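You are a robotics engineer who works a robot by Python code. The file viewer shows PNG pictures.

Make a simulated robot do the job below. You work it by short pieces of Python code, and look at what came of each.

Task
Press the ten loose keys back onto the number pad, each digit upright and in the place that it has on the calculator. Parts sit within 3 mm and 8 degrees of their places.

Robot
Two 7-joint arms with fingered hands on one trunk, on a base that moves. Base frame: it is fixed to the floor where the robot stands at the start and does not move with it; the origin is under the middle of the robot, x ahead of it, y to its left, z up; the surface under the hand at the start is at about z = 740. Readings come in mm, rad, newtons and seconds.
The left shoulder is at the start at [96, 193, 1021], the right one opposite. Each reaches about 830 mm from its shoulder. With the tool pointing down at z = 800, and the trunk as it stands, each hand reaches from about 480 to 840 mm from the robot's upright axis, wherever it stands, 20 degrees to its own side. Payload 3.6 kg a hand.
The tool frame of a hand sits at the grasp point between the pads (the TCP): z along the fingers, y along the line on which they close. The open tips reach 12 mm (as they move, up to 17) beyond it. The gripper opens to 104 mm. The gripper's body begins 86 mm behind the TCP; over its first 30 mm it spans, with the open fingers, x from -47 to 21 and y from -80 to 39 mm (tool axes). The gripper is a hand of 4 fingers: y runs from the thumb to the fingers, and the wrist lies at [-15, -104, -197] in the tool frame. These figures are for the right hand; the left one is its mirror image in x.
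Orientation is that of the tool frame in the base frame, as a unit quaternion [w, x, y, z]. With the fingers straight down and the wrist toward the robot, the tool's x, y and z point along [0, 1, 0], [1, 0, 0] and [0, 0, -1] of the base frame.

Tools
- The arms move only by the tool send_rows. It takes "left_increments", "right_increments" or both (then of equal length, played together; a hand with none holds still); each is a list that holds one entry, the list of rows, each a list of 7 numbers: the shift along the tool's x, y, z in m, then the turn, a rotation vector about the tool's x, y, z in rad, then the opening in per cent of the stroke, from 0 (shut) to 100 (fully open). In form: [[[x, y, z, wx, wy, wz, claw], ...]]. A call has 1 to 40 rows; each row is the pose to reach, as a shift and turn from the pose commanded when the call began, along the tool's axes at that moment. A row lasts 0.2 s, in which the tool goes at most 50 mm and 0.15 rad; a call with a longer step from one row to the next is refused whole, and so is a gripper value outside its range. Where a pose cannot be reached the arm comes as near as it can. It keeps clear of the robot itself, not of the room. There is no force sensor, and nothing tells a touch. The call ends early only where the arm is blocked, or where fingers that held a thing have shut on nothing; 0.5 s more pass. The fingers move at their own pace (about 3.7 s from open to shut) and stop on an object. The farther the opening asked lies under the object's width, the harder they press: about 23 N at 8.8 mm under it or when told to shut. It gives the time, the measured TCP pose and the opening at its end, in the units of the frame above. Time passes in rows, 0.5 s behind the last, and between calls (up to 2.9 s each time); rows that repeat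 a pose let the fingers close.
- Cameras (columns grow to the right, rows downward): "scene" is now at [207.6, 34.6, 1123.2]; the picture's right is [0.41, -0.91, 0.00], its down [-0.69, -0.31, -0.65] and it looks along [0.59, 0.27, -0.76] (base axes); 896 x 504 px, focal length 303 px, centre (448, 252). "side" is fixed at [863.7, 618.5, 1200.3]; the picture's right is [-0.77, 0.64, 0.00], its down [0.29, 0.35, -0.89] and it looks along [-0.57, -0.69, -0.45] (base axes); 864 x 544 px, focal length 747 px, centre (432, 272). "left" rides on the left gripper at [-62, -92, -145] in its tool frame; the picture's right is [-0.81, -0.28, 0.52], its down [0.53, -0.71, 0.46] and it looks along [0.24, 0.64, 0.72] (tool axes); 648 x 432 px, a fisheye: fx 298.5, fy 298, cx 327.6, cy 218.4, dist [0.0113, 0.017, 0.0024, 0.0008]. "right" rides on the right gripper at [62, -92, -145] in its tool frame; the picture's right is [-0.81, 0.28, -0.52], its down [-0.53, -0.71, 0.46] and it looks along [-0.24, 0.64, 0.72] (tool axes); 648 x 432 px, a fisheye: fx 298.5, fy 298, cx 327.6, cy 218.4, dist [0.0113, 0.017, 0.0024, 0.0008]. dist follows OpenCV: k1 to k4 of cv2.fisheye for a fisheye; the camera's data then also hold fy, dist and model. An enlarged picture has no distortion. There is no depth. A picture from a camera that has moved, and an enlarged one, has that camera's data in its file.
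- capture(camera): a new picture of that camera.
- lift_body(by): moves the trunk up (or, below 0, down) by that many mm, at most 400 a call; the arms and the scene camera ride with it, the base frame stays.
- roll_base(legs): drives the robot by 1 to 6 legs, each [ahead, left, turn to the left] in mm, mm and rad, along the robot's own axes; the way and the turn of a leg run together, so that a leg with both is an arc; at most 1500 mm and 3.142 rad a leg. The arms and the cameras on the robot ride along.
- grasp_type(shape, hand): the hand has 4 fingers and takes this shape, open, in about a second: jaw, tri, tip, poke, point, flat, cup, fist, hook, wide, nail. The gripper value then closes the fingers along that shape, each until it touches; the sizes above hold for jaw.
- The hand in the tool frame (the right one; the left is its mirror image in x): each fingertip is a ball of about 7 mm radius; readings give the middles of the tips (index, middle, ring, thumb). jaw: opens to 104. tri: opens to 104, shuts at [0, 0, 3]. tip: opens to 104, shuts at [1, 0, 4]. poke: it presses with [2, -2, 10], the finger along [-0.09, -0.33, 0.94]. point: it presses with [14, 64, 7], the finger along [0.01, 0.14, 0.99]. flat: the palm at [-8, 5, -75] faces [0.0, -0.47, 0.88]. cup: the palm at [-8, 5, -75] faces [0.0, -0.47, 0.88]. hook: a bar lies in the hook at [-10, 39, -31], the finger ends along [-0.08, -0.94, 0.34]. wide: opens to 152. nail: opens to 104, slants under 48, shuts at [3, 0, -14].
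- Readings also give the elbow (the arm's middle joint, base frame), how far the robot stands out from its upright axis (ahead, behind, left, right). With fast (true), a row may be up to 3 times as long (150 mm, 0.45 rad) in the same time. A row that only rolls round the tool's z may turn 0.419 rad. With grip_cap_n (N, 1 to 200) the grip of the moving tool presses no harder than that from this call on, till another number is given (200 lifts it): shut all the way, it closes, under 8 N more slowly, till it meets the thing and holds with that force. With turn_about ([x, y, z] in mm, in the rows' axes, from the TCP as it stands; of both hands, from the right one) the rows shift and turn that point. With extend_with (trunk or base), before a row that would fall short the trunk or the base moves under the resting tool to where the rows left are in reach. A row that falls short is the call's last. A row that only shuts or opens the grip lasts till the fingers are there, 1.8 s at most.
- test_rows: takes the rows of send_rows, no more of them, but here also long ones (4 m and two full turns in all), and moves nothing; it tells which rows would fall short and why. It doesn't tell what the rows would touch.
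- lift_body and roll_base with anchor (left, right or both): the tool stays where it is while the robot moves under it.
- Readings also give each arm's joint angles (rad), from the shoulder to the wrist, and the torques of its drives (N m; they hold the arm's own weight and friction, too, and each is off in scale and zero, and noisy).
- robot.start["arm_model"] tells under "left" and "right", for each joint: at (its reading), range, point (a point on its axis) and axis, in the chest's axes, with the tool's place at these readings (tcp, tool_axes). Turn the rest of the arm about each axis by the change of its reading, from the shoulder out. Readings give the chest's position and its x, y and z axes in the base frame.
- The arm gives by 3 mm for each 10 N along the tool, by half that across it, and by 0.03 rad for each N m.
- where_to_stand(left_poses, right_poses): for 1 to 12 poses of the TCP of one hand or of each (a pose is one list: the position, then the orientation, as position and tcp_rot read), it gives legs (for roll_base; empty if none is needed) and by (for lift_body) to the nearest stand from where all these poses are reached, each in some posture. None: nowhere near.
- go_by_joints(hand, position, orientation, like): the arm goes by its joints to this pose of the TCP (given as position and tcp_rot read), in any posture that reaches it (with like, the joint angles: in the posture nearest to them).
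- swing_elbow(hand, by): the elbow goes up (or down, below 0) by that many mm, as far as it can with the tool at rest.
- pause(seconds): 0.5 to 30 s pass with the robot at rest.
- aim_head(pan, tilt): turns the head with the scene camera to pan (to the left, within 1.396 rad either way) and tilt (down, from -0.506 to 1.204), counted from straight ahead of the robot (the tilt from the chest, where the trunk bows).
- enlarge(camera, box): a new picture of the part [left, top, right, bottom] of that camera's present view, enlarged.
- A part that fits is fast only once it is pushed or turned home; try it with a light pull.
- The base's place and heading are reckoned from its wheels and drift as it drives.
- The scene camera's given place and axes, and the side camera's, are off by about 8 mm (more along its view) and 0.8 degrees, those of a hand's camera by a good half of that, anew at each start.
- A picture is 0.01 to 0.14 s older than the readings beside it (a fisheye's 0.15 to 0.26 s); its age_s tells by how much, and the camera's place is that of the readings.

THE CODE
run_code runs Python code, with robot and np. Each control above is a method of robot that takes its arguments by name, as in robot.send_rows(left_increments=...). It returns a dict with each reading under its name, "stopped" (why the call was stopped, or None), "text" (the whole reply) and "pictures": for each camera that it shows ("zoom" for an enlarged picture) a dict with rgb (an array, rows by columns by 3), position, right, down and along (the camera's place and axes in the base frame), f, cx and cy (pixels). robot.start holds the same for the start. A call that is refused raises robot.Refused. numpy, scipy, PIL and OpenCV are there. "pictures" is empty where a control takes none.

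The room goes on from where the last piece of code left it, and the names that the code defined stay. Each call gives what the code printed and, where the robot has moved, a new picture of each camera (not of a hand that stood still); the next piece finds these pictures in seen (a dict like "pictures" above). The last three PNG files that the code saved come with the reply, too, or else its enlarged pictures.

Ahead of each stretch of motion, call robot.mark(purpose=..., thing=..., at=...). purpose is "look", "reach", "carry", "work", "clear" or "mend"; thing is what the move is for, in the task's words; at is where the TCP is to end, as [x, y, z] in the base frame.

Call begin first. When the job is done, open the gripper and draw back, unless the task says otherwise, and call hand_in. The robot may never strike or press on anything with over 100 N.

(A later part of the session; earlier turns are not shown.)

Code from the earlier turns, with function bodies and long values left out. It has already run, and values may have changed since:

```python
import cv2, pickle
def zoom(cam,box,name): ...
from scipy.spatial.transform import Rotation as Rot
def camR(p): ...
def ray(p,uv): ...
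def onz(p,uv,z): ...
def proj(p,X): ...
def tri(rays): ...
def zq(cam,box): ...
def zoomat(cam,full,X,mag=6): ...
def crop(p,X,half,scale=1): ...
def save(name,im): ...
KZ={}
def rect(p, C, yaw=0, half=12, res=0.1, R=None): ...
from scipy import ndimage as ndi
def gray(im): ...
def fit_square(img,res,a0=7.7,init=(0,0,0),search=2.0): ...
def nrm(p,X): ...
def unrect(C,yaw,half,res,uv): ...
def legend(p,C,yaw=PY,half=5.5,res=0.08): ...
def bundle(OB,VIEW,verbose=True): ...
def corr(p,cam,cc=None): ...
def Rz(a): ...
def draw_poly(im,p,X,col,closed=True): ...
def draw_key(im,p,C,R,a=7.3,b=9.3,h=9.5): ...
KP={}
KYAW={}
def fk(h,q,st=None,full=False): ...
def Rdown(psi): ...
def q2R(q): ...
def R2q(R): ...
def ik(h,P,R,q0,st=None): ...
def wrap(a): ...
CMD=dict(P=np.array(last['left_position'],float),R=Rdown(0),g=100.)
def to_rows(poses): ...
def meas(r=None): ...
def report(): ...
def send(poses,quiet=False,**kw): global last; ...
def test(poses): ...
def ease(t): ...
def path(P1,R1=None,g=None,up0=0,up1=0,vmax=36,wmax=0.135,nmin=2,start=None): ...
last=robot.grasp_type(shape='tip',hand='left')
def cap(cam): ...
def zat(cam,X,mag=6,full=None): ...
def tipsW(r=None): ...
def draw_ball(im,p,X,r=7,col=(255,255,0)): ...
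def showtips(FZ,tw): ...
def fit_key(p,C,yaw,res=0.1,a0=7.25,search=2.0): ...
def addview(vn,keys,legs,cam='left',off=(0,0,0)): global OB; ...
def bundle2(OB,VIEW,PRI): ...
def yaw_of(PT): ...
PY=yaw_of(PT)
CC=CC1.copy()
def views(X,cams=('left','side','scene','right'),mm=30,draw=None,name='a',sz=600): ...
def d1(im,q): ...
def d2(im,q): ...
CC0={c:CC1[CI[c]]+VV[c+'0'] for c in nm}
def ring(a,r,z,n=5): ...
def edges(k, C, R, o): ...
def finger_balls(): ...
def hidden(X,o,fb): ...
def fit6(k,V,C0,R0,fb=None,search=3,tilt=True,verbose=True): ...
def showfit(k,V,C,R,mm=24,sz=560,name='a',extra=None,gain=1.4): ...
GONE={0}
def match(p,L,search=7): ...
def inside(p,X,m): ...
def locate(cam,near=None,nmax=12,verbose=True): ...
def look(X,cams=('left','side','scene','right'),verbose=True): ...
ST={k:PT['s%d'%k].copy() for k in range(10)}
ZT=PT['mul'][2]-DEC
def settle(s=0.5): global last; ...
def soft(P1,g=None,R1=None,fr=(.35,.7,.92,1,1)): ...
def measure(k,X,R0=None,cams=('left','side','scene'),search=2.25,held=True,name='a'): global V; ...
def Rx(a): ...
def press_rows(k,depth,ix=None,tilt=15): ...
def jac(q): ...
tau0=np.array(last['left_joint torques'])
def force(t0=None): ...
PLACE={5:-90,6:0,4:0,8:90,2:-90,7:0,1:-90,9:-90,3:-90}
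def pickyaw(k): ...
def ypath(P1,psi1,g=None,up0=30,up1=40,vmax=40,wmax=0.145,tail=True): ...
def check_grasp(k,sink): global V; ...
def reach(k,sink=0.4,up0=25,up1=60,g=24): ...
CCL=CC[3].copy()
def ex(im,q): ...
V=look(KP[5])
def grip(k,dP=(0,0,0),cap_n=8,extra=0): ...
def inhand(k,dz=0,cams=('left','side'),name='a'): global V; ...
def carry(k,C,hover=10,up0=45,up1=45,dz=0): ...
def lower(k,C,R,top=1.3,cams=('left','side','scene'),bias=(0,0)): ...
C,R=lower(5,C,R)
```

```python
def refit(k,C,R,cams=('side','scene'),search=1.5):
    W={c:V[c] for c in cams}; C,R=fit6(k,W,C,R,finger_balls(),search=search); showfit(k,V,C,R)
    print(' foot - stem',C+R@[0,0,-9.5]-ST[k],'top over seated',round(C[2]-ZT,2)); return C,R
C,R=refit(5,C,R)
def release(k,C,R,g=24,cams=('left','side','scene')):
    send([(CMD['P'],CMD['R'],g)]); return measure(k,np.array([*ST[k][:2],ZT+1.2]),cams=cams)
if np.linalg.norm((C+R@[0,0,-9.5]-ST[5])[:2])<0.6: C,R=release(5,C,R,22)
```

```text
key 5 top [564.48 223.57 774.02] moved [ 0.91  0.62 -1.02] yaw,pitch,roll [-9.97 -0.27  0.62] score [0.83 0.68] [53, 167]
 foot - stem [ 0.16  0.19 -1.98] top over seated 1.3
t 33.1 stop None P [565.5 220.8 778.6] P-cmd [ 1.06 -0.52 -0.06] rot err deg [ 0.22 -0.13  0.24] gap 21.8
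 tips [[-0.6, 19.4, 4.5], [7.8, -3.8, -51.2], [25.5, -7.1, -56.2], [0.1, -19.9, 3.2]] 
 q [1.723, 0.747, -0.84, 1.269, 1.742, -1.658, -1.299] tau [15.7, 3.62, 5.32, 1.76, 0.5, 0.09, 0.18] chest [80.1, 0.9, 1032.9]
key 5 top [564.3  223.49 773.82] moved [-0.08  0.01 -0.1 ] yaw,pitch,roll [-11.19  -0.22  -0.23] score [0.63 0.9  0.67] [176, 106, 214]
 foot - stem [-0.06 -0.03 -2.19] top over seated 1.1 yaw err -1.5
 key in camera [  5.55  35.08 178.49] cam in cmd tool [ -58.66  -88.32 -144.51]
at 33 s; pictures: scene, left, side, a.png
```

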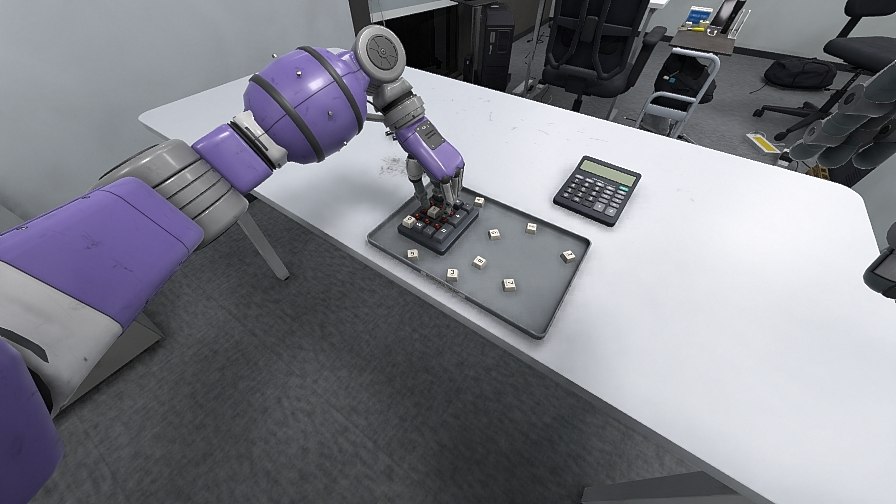

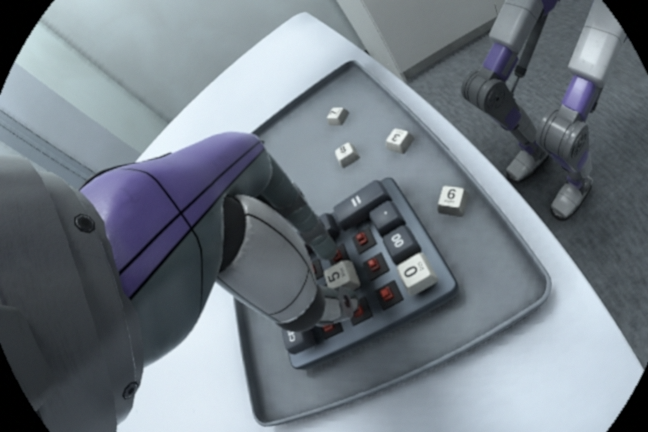

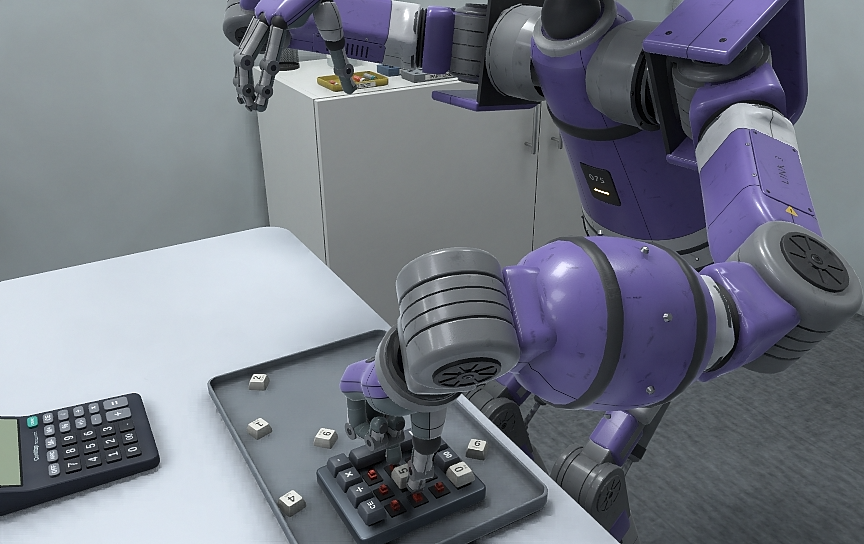

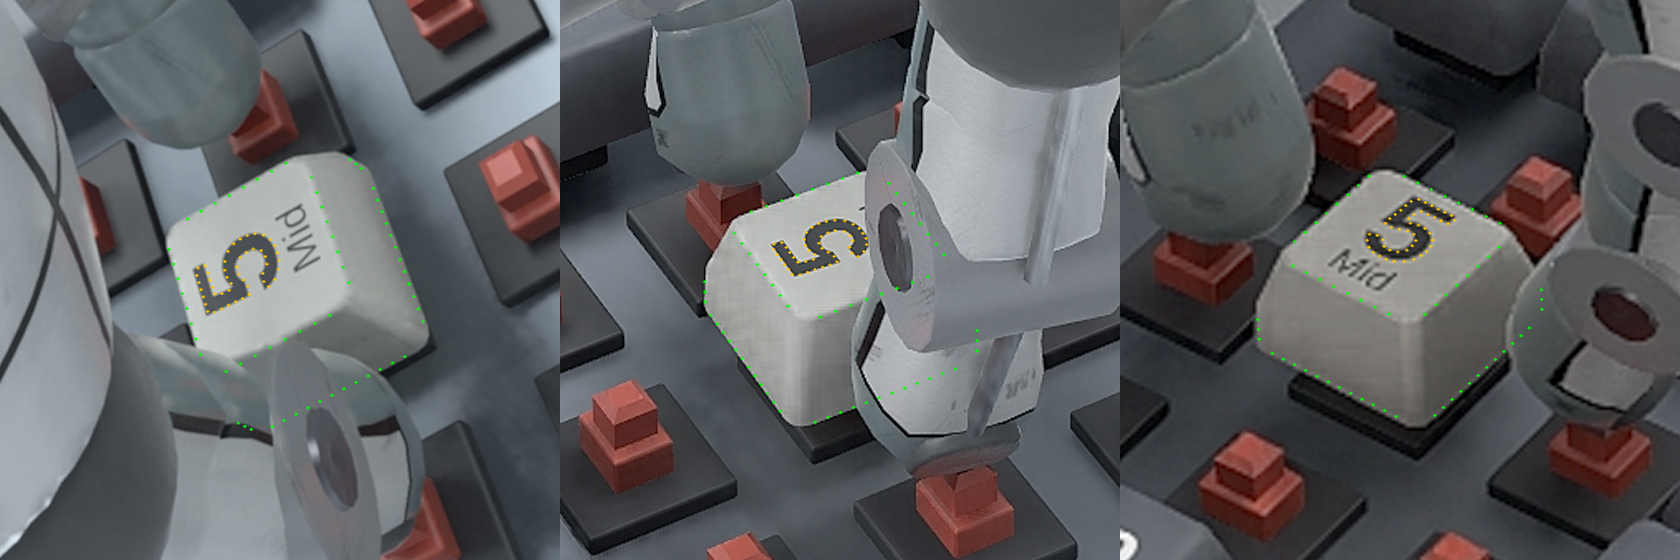

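```python
IX=np.array([-0.5,18.4,4.3])
def press(k,depth=8.5,tilt=13,cams=('side','scene')):
    global tau0
    tau0=np.array(last['left_joint torques'])
    ps=press_rows(k,depth,tilt=tilt)
    r=robot.test_rows(left_increments=[[[float(v) for v in r] for r in to_rows(ps)]])
    assert 'every row is in reach' in r['text'],r['text']
    robot.mark(purpose='work',thing='key %d'%k,at=[float(v) for v in ps[-1][0]])
    send(ps); print('force',force())
    return measure(k,np.array([*ST[k][:2],ZT-2]),cams=cams,search=1.5)
C,R=press(5)
```

```text
t 35.2 stop None P [567.8 237.9 786.3] P-cmd [ 0.08 -2.21  6.45] rot err deg [-0.71 -0.36  0.13] gap 22.7
 tips [[-0.6, 15.8, 4.0], [8.9, -4.0, -47.2], [24.8, -7.4, -54.8], [0.1, -19.9, 3.2]] 
 q [1.805, 0.759, -0.937, 1.346, 1.611, -1.681, -1.218] tau [10.73, 4.06, 2.27, -0.78, -1.17, -0.48, -0.01] chest [79.8, -0.9, 1032.0]
force [  2.82   2.4  -12.12]
key 5 top [564.01 223.64 770.3 ] moved [-0.37  0.17 -0.42] yaw,pitch,roll [-11.28  -1.34   0.49] score [0.81 0.41] [116, 126]
 foot - stem [-0.14  0.2  -5.7 ] top over seated -2.42 yaw err -1.6
at 35 s; pictures: scene, left, side, a.png
```

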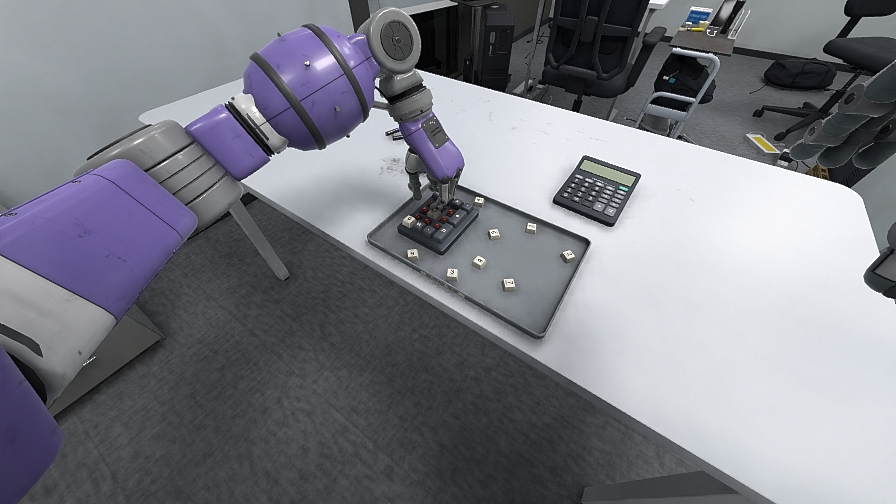

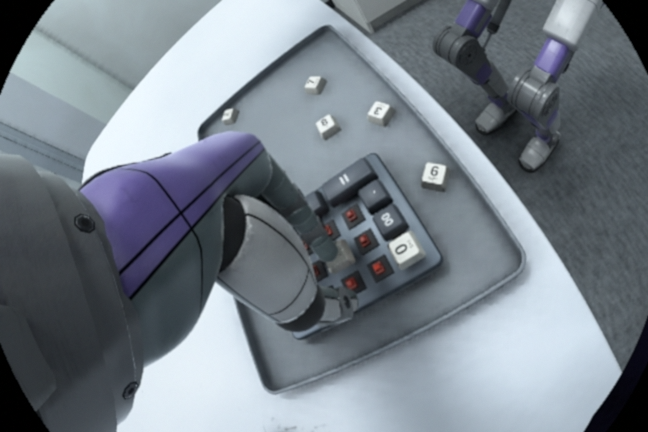

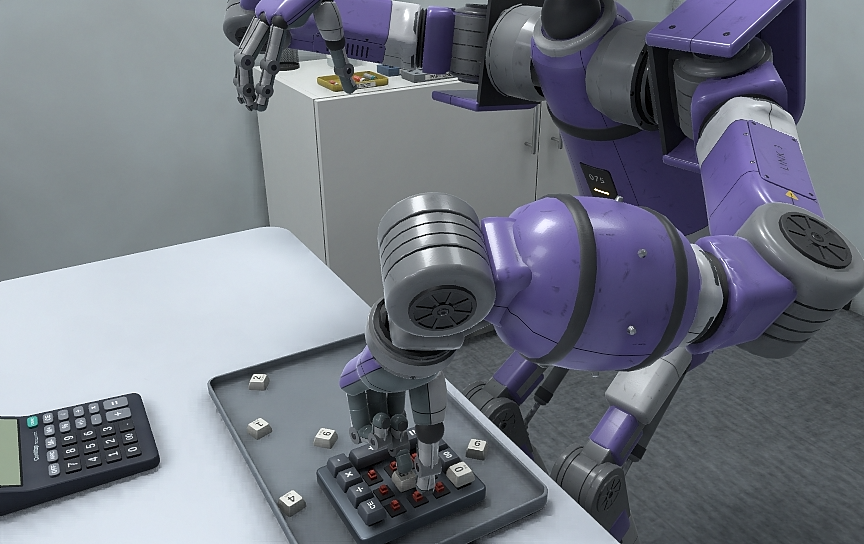

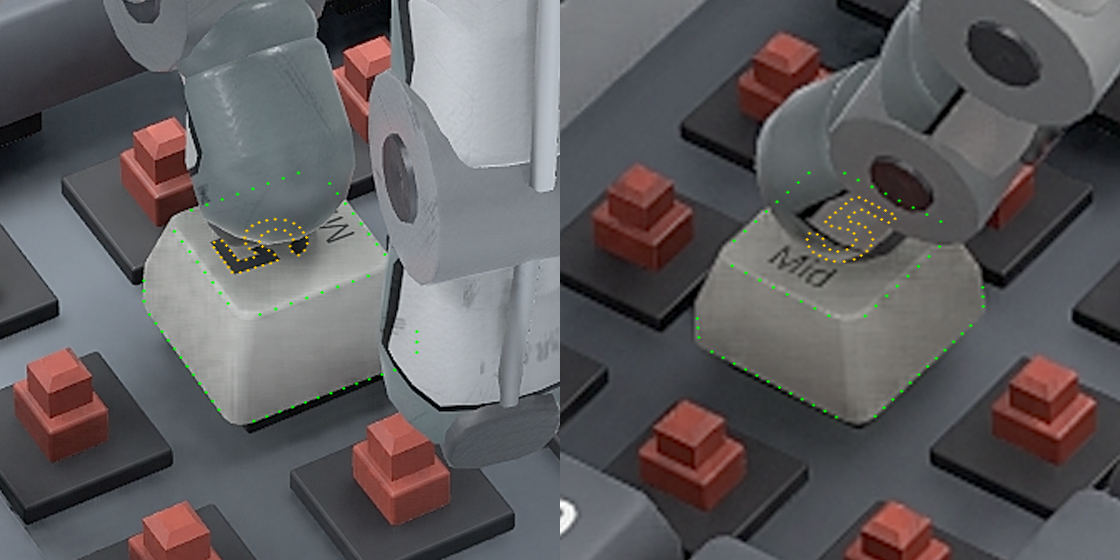

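```python
rows=[]
for c in ('scene','side','left','right'):
    ims=[]
    for k in (2,4,6,3,1):
        im=rect(corr(KZ[c,k],c,CC0[c]),KP[k]+[0,0,2],PY,32,0.2).copy()
        for d in (20,25):
            r=int(d/0.2); cv2.rectangle(im,(160-r,160-r),(160+r,160+r),(255,0,0) if d==20 else (0,200,0),1)
        ims.append(im)
    rows.append(np.hstack(ims))
save('a',np.vstack(rows))
```

```text
at 35 s; pictures: a.png
```

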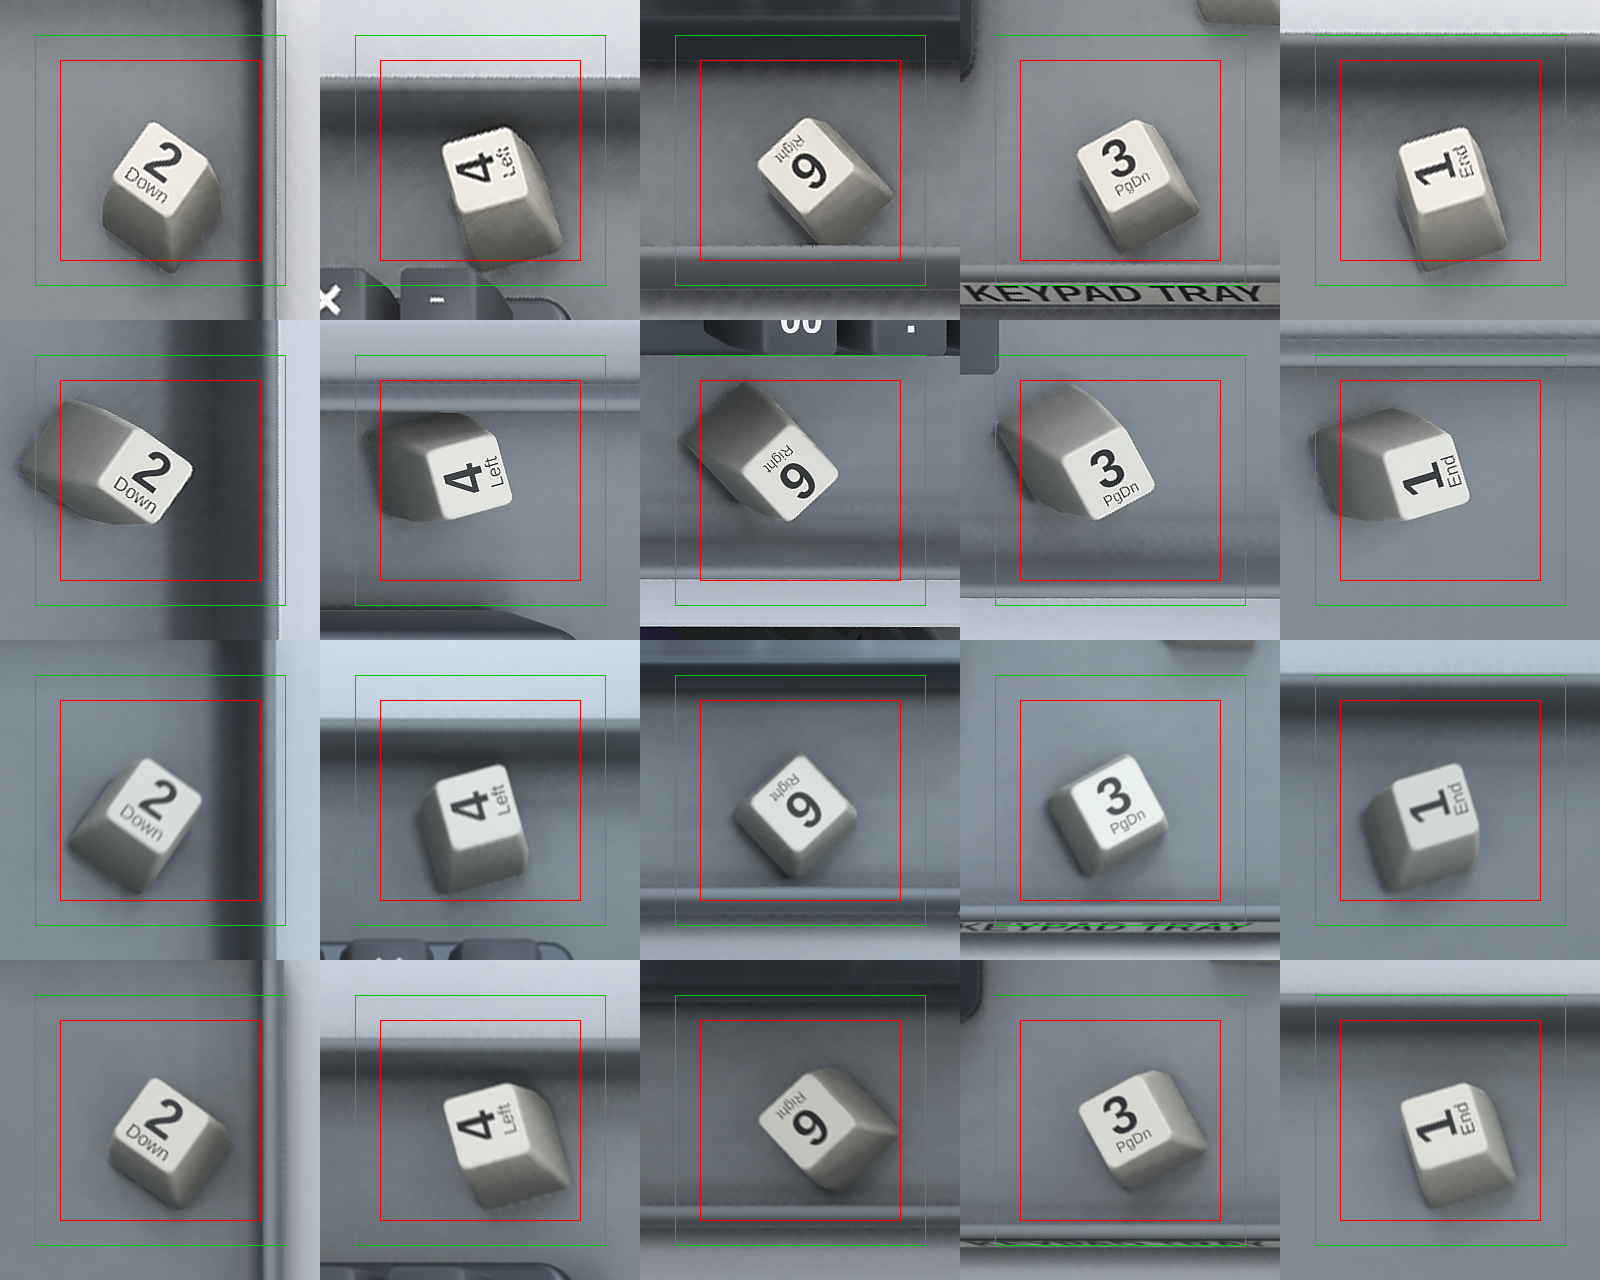

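```python
MC=np.array([4.2,33.2,177.7]); MT=np.array([-0.55,-1.3,4.2])
OFF={2:(-1.5,-2.2),6:(2.2,-3.6),1:(0.8,-3.4)}
def tested(ps):
    r=robot.test_rows(left_increments=[[[float(v) for v in r] for r in to_rows(ps)]])
    assert 'every row is in reach' in r['text'],r['text']
    return ps
def gtarget(k): return KP[k]+Rdown(pickyaw(k))@[*OFF.get(k,(0,0)),0]
def hand_err(k,h):
    global V
    CC[3]=CCL.copy(); V=look(KP[k],('left',),verbose=True); q=V['left']; d=camR(q)@MC; zc=CMD['P'][2]-MT[2]
    M=q['position']+d*(zc-q['position'][2])/d[2]; err=M-gtarget(k)-[0,0,h]
    print('hand off by',err,'tool',CMD['R'].T@err,'by depth',q['position']+d-gtarget(k)-[0,0,h],'fk-cmd',fk('left',last['left_joint angles'])[0]-CMD['P'])
    for c in('side','scene'): V[c]=corr(zat(c,KP[k]),c)
    showfit(k,V,KP[k],Rz(KYAW[k]),mm=36)
    return err
def reach(k,h=9,g=19,up0=28,up1=50):
    psi=pickyaw(k); P=gtarget(k)+[0,0,h]-Rdown(psi)@MT
    keep=dict(CMD); pre=[(CMD['P']+[0,0,z],CMD['R'],CMD['g']) for z in(7,16)]; CMD['P']=pre[-1][0]
    ps=pre+ypath(P,psi,g,up0,up1); ps.append(ps[-1]); CMD.update(keep); print('rows',len(ps),'yaw',np.degrees(psi))
    tested(ps); robot.mark(purpose='reach',thing='key %d'%k,at=[float(v) for v in P-[0,0,h]])
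    send(ps); CMD['psi']=psi
    return hand_err(k,h)
def seated(k,cams=('side','scene')):
    X=np.array([*ST[k][:2],ZT]); W=look(X,cams,verbose=False); C,R=fit6(k,W,X,Rz(PY),None,search=1.5,verbose=False)
    print('key',k,'off its place',C-X,'yaw,pitch,roll',np.degrees(Rot.from_matrix(Rz(-PY)@R).as_euler('ZYX'))); showfit(k,W,C,R,name='s',gain=1); return C,R
for k in OFF: print(k,np.degrees(pickyaw(k)),Rz(-PY)@(gtarget(k)-KP[k]),Rz(-PY)@Rdown(pickyaw(k))[:,0])
err=reach(2)
```

```text
2 -135.08646430880628 [0.05 2.66 0.  ] [ 0.81 -0.58  0.  ]
6 -146.60105194059662 [4.13 0.85 0.  ] [ 0.68 -0.73  0.  ]
1 7.232909217031418 [-3.49 -0.22  0.  ] [-0.29  0.96  0.  ]
rows 16 yaw -135.08646430880628
t 38.6 stop None P [578.4 -10.9 765.5] P-cmd [-0.99 -1.68 -0.65] rot err deg [0.   0.   0.06] gap 17.9
 tips [[0.2, 17.3, 4.2], [8.9, -4.0, -47.2], [24.8, -7.4, -54.8], [0.0, -18.4, 3.2]] 
 q [1.976, 0.045, -1.122, 0.66, 1.717, -1.768, -1.728] tau [19.63, 0.06, 3.75, 2.23, 0.57, -0.13, 0.22] chest [80.6, -0.5, 1030.9]
  left [1, 7, 9, 8, 3] err mm med/max 0.04 0.05 [ 1.01 -1.36  2.05] [ 0.23 -0.03 -0.11]
hand off by [-1.74 -2.25  0.  ] tool [0.36 2.83 0.  ] by depth [-1.75 -2.29 -0.05] fk-cmd [ 0.01 -1.12 -1.27]
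at 39 s; pictures: scene, left, side, a.png
```

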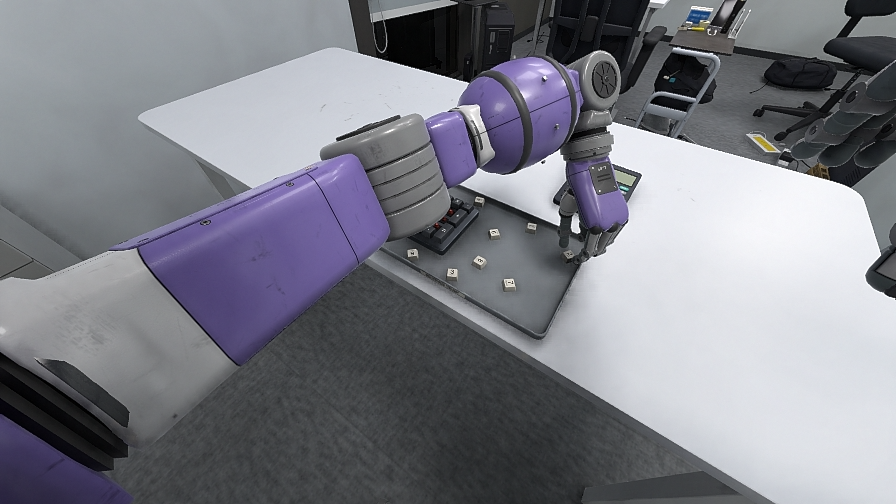

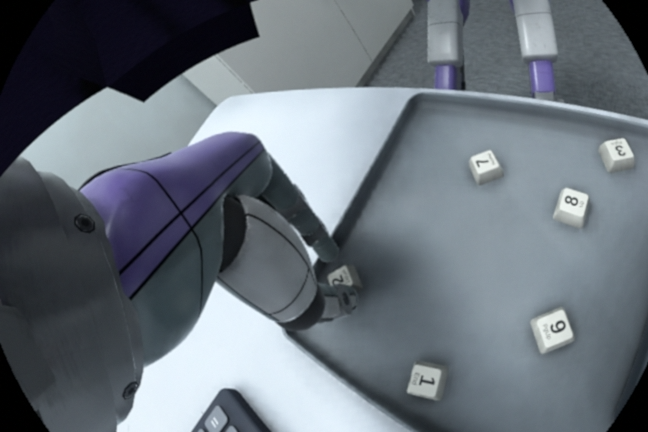

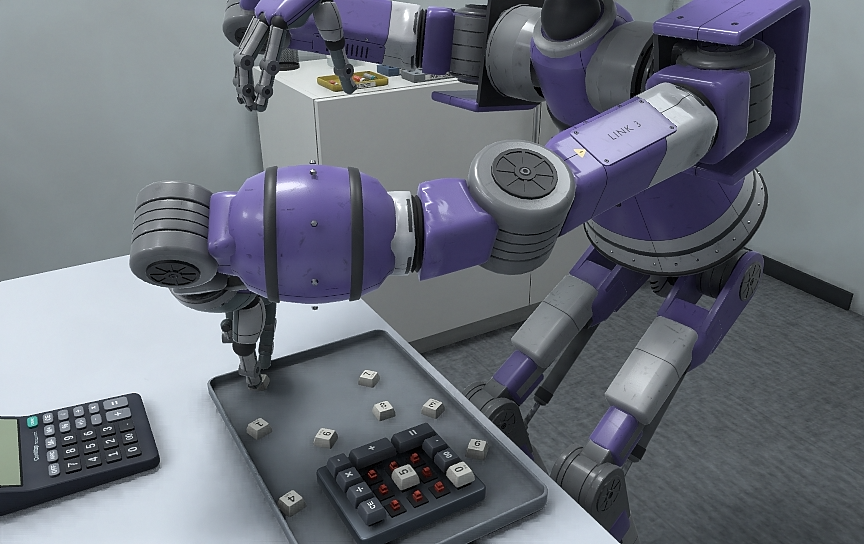

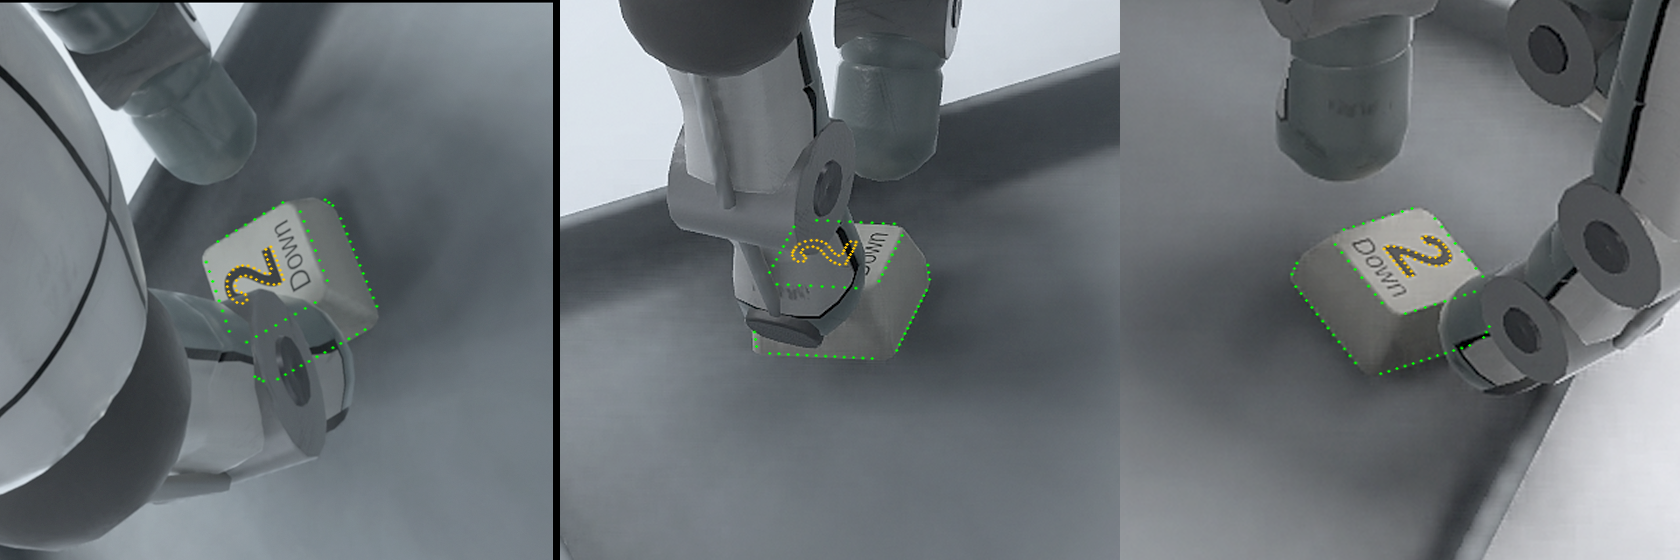

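```python
def take(k,err,h=9,cap_n=8,cams=('left','side','scene')):
    d=np.array([-err[0],-err[1],-h]); P=CMD['P']; R=CMD['R']; g=CMD['g']; GONE.add(k)
    ps=[(P+d*[1,1,f],R,g) for f in(.3,.75,1)]+[(P+d,R,0)]
    send(ps,grip_cap_n=cap_n)
    return inhand(k,cams=cams)
C,R=take(2,err)
```

```text
t 40.5 stop None P [581.1  -7.6 756. ] P-cmd [-0.04 -0.63 -1.15] rot err deg [0.   0.   0.16] gap 12.2
 tips [[-0.5, 11.2, 3.5], [8.2, -3.2, -51.4], [25.2, -7.1, -58.8], [0.3, -14.9, 3.3]] 
 q [1.969, 0.037, -1.124, 0.627, 1.709, -1.763, -1.756] tau [20.01, 0.14, 3.54, 1.69, 0.51, -0.23, 0.18] chest [80.5, -0.5, 1030.9]
key 2 top [581.81  -8.45 752.61] moved [ 2.38  2.08 -0.34] yaw,pitch,roll [-47.06   1.42   0.61] score [0.61 0.55 0.54] [83, 50, 129]
 key in camera [  3.11  34.79 177.98] cam in cmd tool [ -57.89  -87.55 -142.43] key in cmd tool [1.53 0.57 4.54]
at 41 s; pictures: scene, left, side, a.png
```

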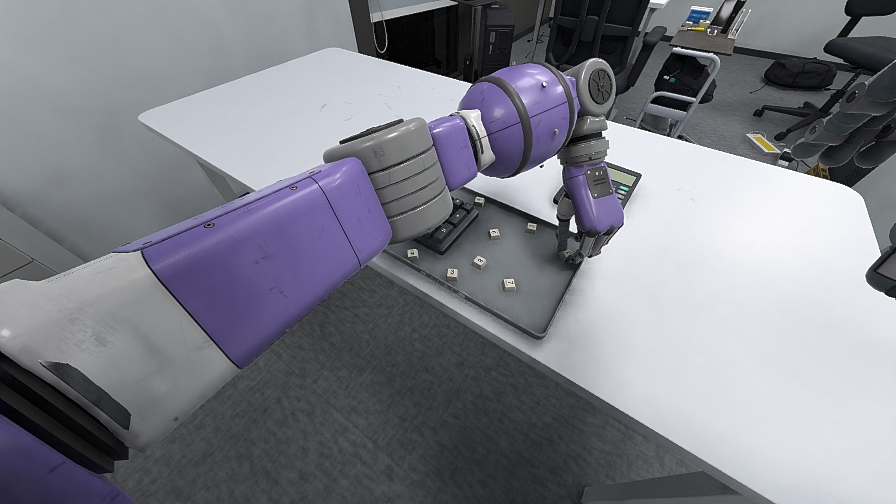

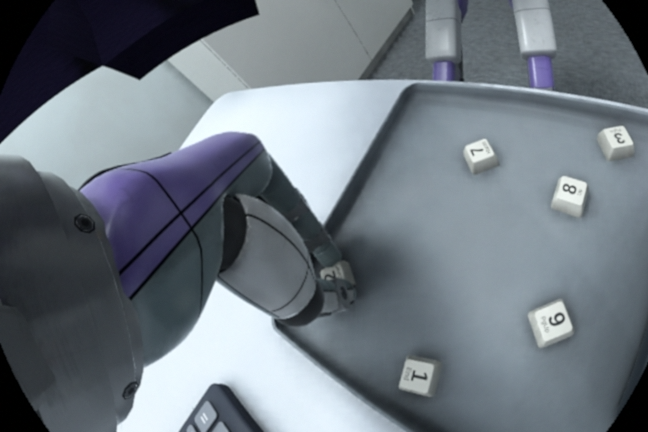

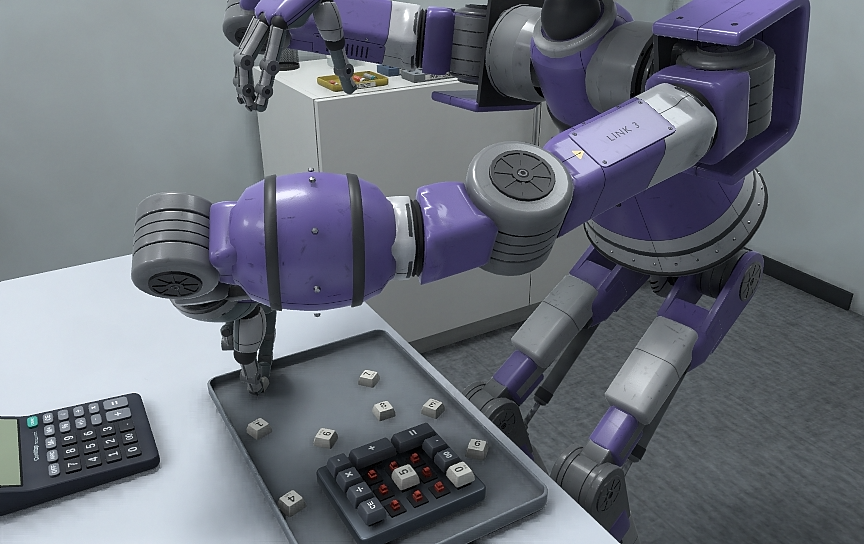

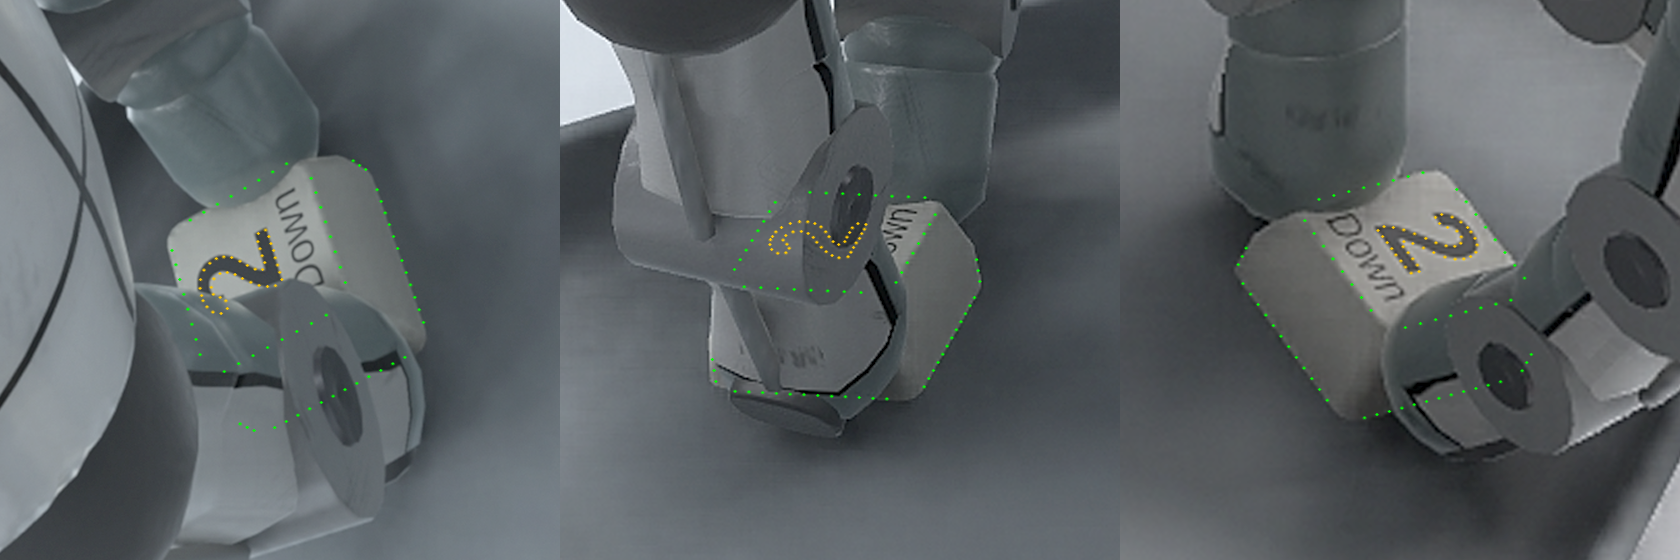

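```python
def lift(k,h=7,fr=(0,.15,.5,.85,1),cams=('left','side','scene')):
    robot.mark(purpose='carry',thing='key %d'%k,at=[float(v) for v in ST[k]+[0,0,12]])
    send(soft(CMD['P']+[0,0,h],fr=fr))
    global V
    X=C+[0,0,h]; V=look(X,cams,verbose=False); W={c:V[c] for c in cams if c!='left'}
    C2,R2=fit6(k,W,X,Rz(KYAW[k]),finger_balls(),search=1.5); showfit(k,V,C2,R2); print('key in cmd tool',CMD['R'].T@(C2-CMD['P']))
    return C2,R2
C,R=lift(2)
```

```text
t 41.8 stop None P [581.5  -8.2 764.1] P-cmd [ 0.36 -1.23 -0.05] rot err deg [-0.15 -0.06  0.16] gap 11.5
 tips [[-0.5, 11.2, 3.5], [7.3, -2.1, -58.3], [25.0, -6.3, -64.8], [0.4, -12.6, 3.4]] 
 q [1.977, 0.04, -1.117, 0.639, 1.71, -1.772, -1.742] tau [20.01, 0.16, 3.84, 1.92, 0.65, -0.28, 0.21] chest [80.6, -0.5, 1030.9]
key 2 top [581.65  -8.48 759.06] moved [-0.16 -0.03 -0.55] yaw,pitch,roll [-48.82   2.33   1.42] score [0.53 0.5 ] [56, 123]
key in cmd tool [1.43 0.7  5.09]
at 42 s; pictures: scene, left, side, a.png
```

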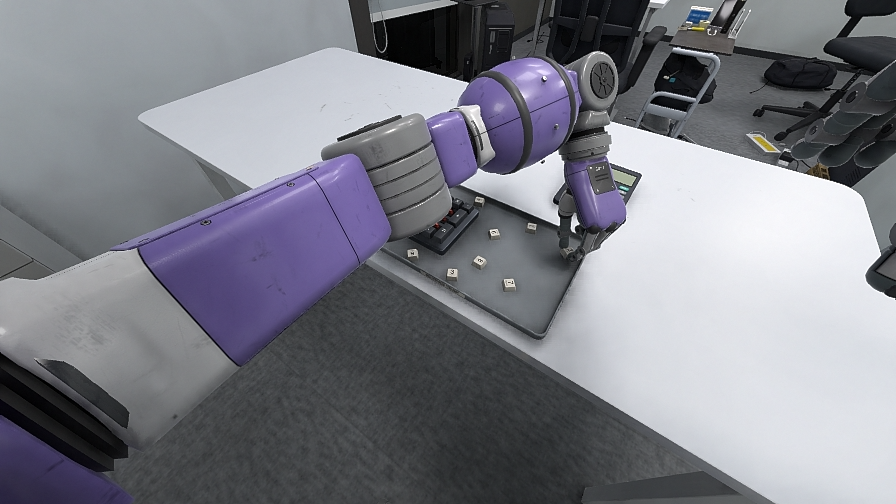

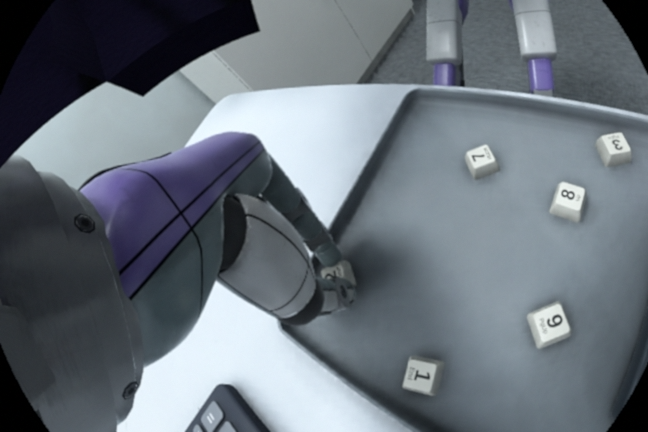

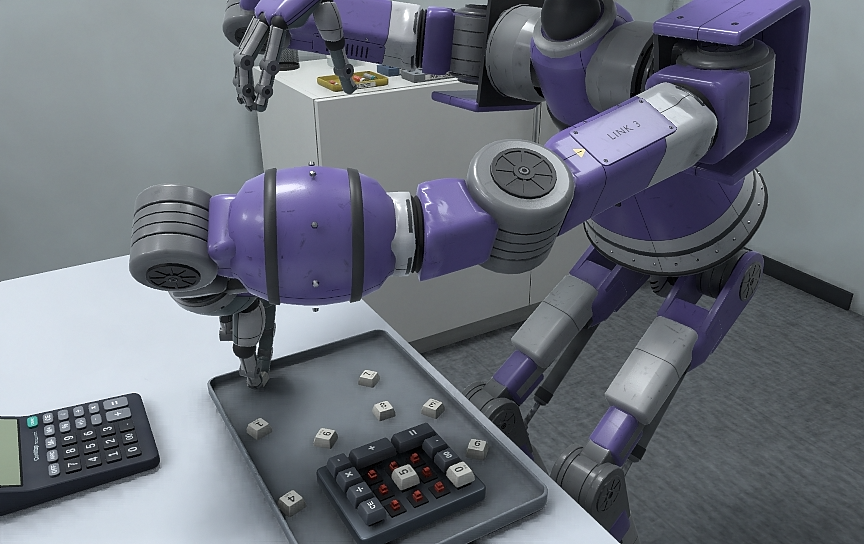

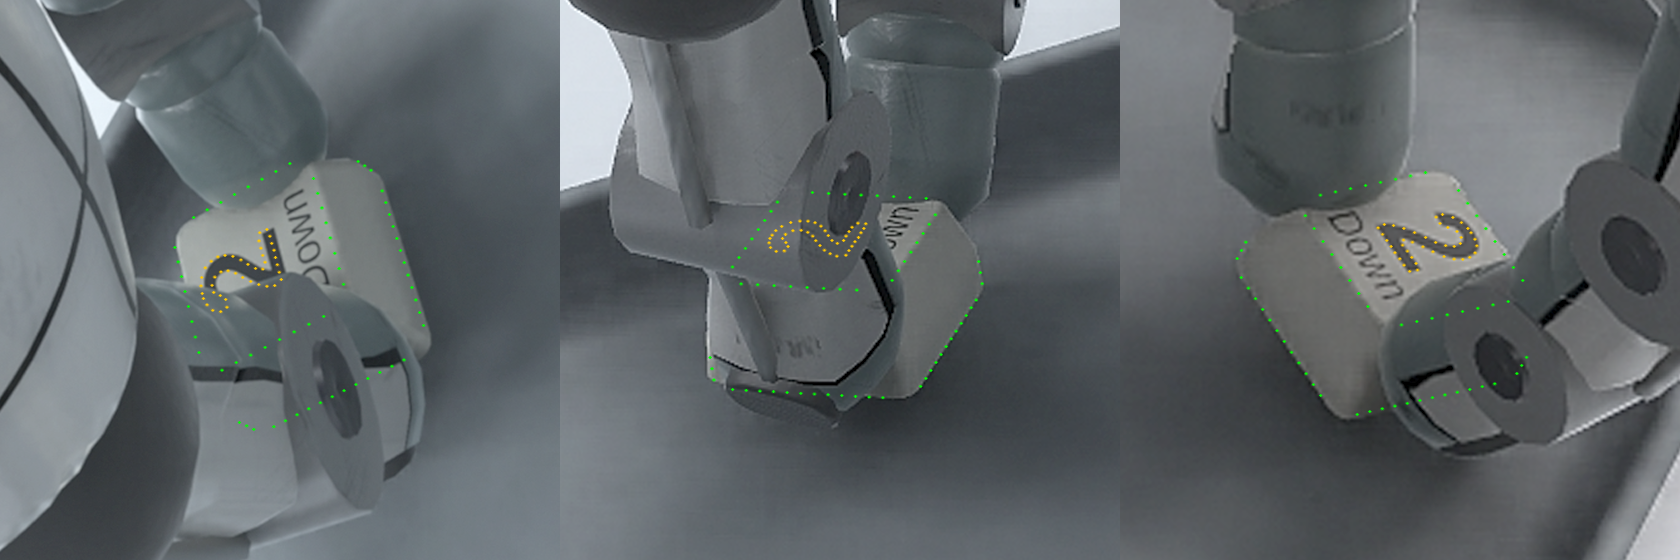

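```python
def measure(k,X,R0=None,cams=('left','side','scene'),use=None,search=2.25,name='a'):
    global V
    V=look(X,cams,verbose=False)
    C,R=fit6(k,{c:V[c] for c in (use or cams)},X,Rz(PY) if R0 is None else R0,finger_balls(),search=search); showfit(k,V,C,R,name=name)
    print(' foot - stem',C+R@[0,0,-9.5]-ST[k],'top over seated',round(C[2]-ZT,2),'yaw err',round(np.degrees(Rot.from_matrix(R).as_euler('ZYX')[0]-PY),1),'key in cmd tool',CMD['R'].T@(C-CMD['P']))
    if 'left' in V:
        q=V['left']; print(' key in camera',camR(q).T@(C-q['position']),'cam in cmd tool',CMD['R'].T@(q['position']-CMD['P']))
    return C,R
def carry(k,kt,hover=10,up0=45,up1=45,use=('side','scene'),cams=('left','side','scene')):
    psi=PY+np.radians(PLACE[k])
    X=np.array([*ST[k][:2],ZT+hover]); P=X-Rdown(psi)@kt
    ps=ypath(P,psi,0,up0,up1); ps.append(ps[-1]); print('rows',len(ps),'kt',kt); tested(ps)
    robot.mark(purpose='carry',thing='key %d'%k,at=[float(v) for v in P-[0,0,hover-1]])
    send(ps); CMD['psi']=psi; CC[3]=CCL.copy()
    print('fk-cmd',fk('left',last['left_joint angles'])[0]-CMD['P'])
    return measure(k,X,search=3.75,use=use,cams=cams)
C,R=carry(2,np.array([1.0,-1.4,4.8]),hover=11.5)
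```

```text
rows 13 kt [ 1.  -1.4  4.8]
t 44.5 stop None P [541.  225.7 789.9] P-cmd [-1.35 -0.07  0.88] rot err deg [0.01 0.11 0.13] gap 11.5
 tips [[-0.5, 11.2, 3.5], [7.9, -1.8, -59.4], [26.6, -4.3, -66.4], [-1.6, -12.5, 3.3]] 
 q [1.735, 0.852, -0.909, 1.4, 1.836, -1.604, -1.251] tau [16.05, 3.68, 5.93, 1.29, 0.54, 0.1, 0.15] chest [81.0, -0.2, 1033.1]
fk-cmd [-0.09 -0.94  0.51]
key 2 top [542.05 226.74 784.67] moved [-1.52 -0.24  0.45] yaw,pitch,roll [-11.9   -2.18   1.69] score [0.73 0.65] [111, 124]
 foot - stem [-1.11 -0.04  8.66] top over seated 11.95 yaw err -2.3 key in cmd tool [-0.46 -0.91  4.35]
 key in camera [  3.86  34.98 179.21] cam in cmd tool [ -59.61  -88.86 -144.38]
at 45 s; pictures: scene, left, side, a.png
```

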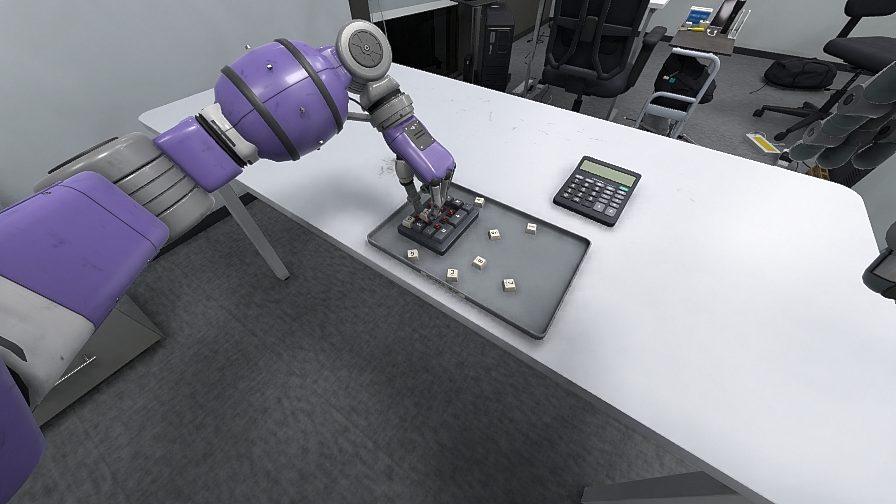

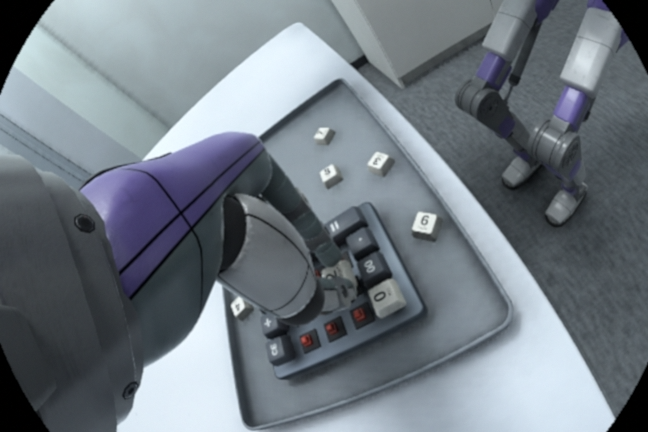

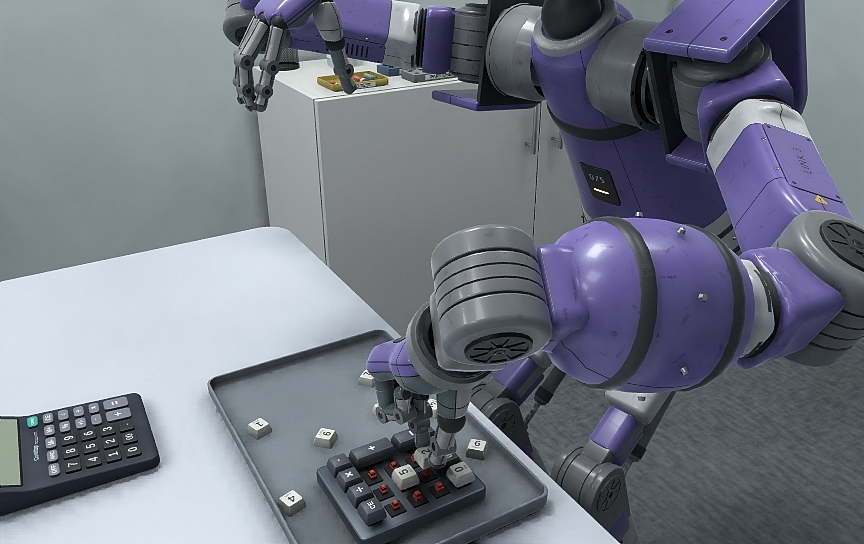

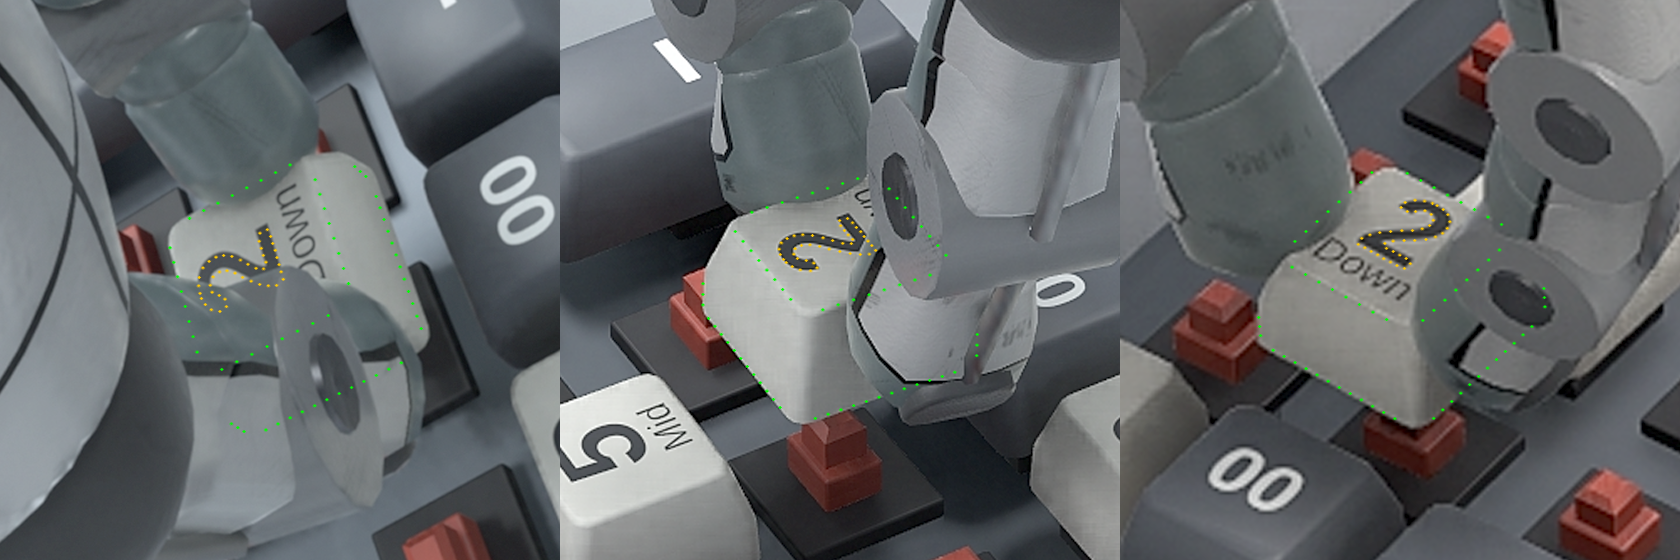

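```python
def lower(k,C,R,top=1.3,gain=(.5,.5,.8),use=('side','scene'),cams=('left','side','scene'),fr=(.3,.65,.9,1),bias=(0,0)):
    w=-Rot.from_matrix(R@Rz(-PY)).as_rotvec()*gain; Rw=Rot.from_rotvec(w).as_matrix()
    m=C+R@[0,0,-7.5]; d=np.array([ST[k][0]+bias[0]-m[0],ST[k][1]+bias[1]-m[1],ZT+top-C[2]]); P=m+Rw@(CMD['P']-m)
    ps=[(P+d*[1,1,f],Rw@CMD['R'],0) for f in fr]
    send(ps); return measure(k,C+d,Rw@R,cams=cams,use=use,search=1.5)
C,R=lower(2,C,R)
def ball_fit(V,X0,r,cams,dirs):
    G={c:ndi.gaussian_gradient_magnitude(np.log(gray(V[c]['rgb'])+15),1.2) for c in cams}
    return G
def ex(im,q):
    for y,r in((11.6,6.4),(-12.2,7.1)): draw_ball(im,q,C+CMD['R']@[-1.4,y,0],r)
showfit(2,V,C,R,extra=ex,mm=26,sz=640)
```

```text
t 45.6 stop None P [543.3 225.8 776.6] P-cmd [-0.54 -0.18 -1.78] rot err deg [ 0.16 -0.04  0.3 ] gap 11.5
 tips [[-0.5, 11.2, 3.5], [7.9, -1.8, -59.4], [26.6, -4.3, -66.4], [-1.6, -12.5, 3.3]] 
 q [1.716, 0.845, -0.909, 1.375, 1.833, -1.587, -1.244] tau [15.16, 3.58, 5.69, 1.28, 0.58, 0.15, 0.12] chest [80.9, -0.2, 1033.2]
key 2 top [543.47 226.8  773.5 ] moved [ 0.22 -0.03 -0.52] yaw,pitch,roll [-10.16  -0.79  -0.02] score [0.76 0.59] [101, 137]
 foot - stem [ 0.03 -0.21 -2.51] top over seated 0.78 yaw err -0.5 key in cmd tool [-0.38 -0.82  4.88]
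 key in camera [  4.52  35.28 179.06] cam in cmd tool [ -59.19  -88.03 -144.33]
at 46 s; pictures: scene, left, side, a.png
```

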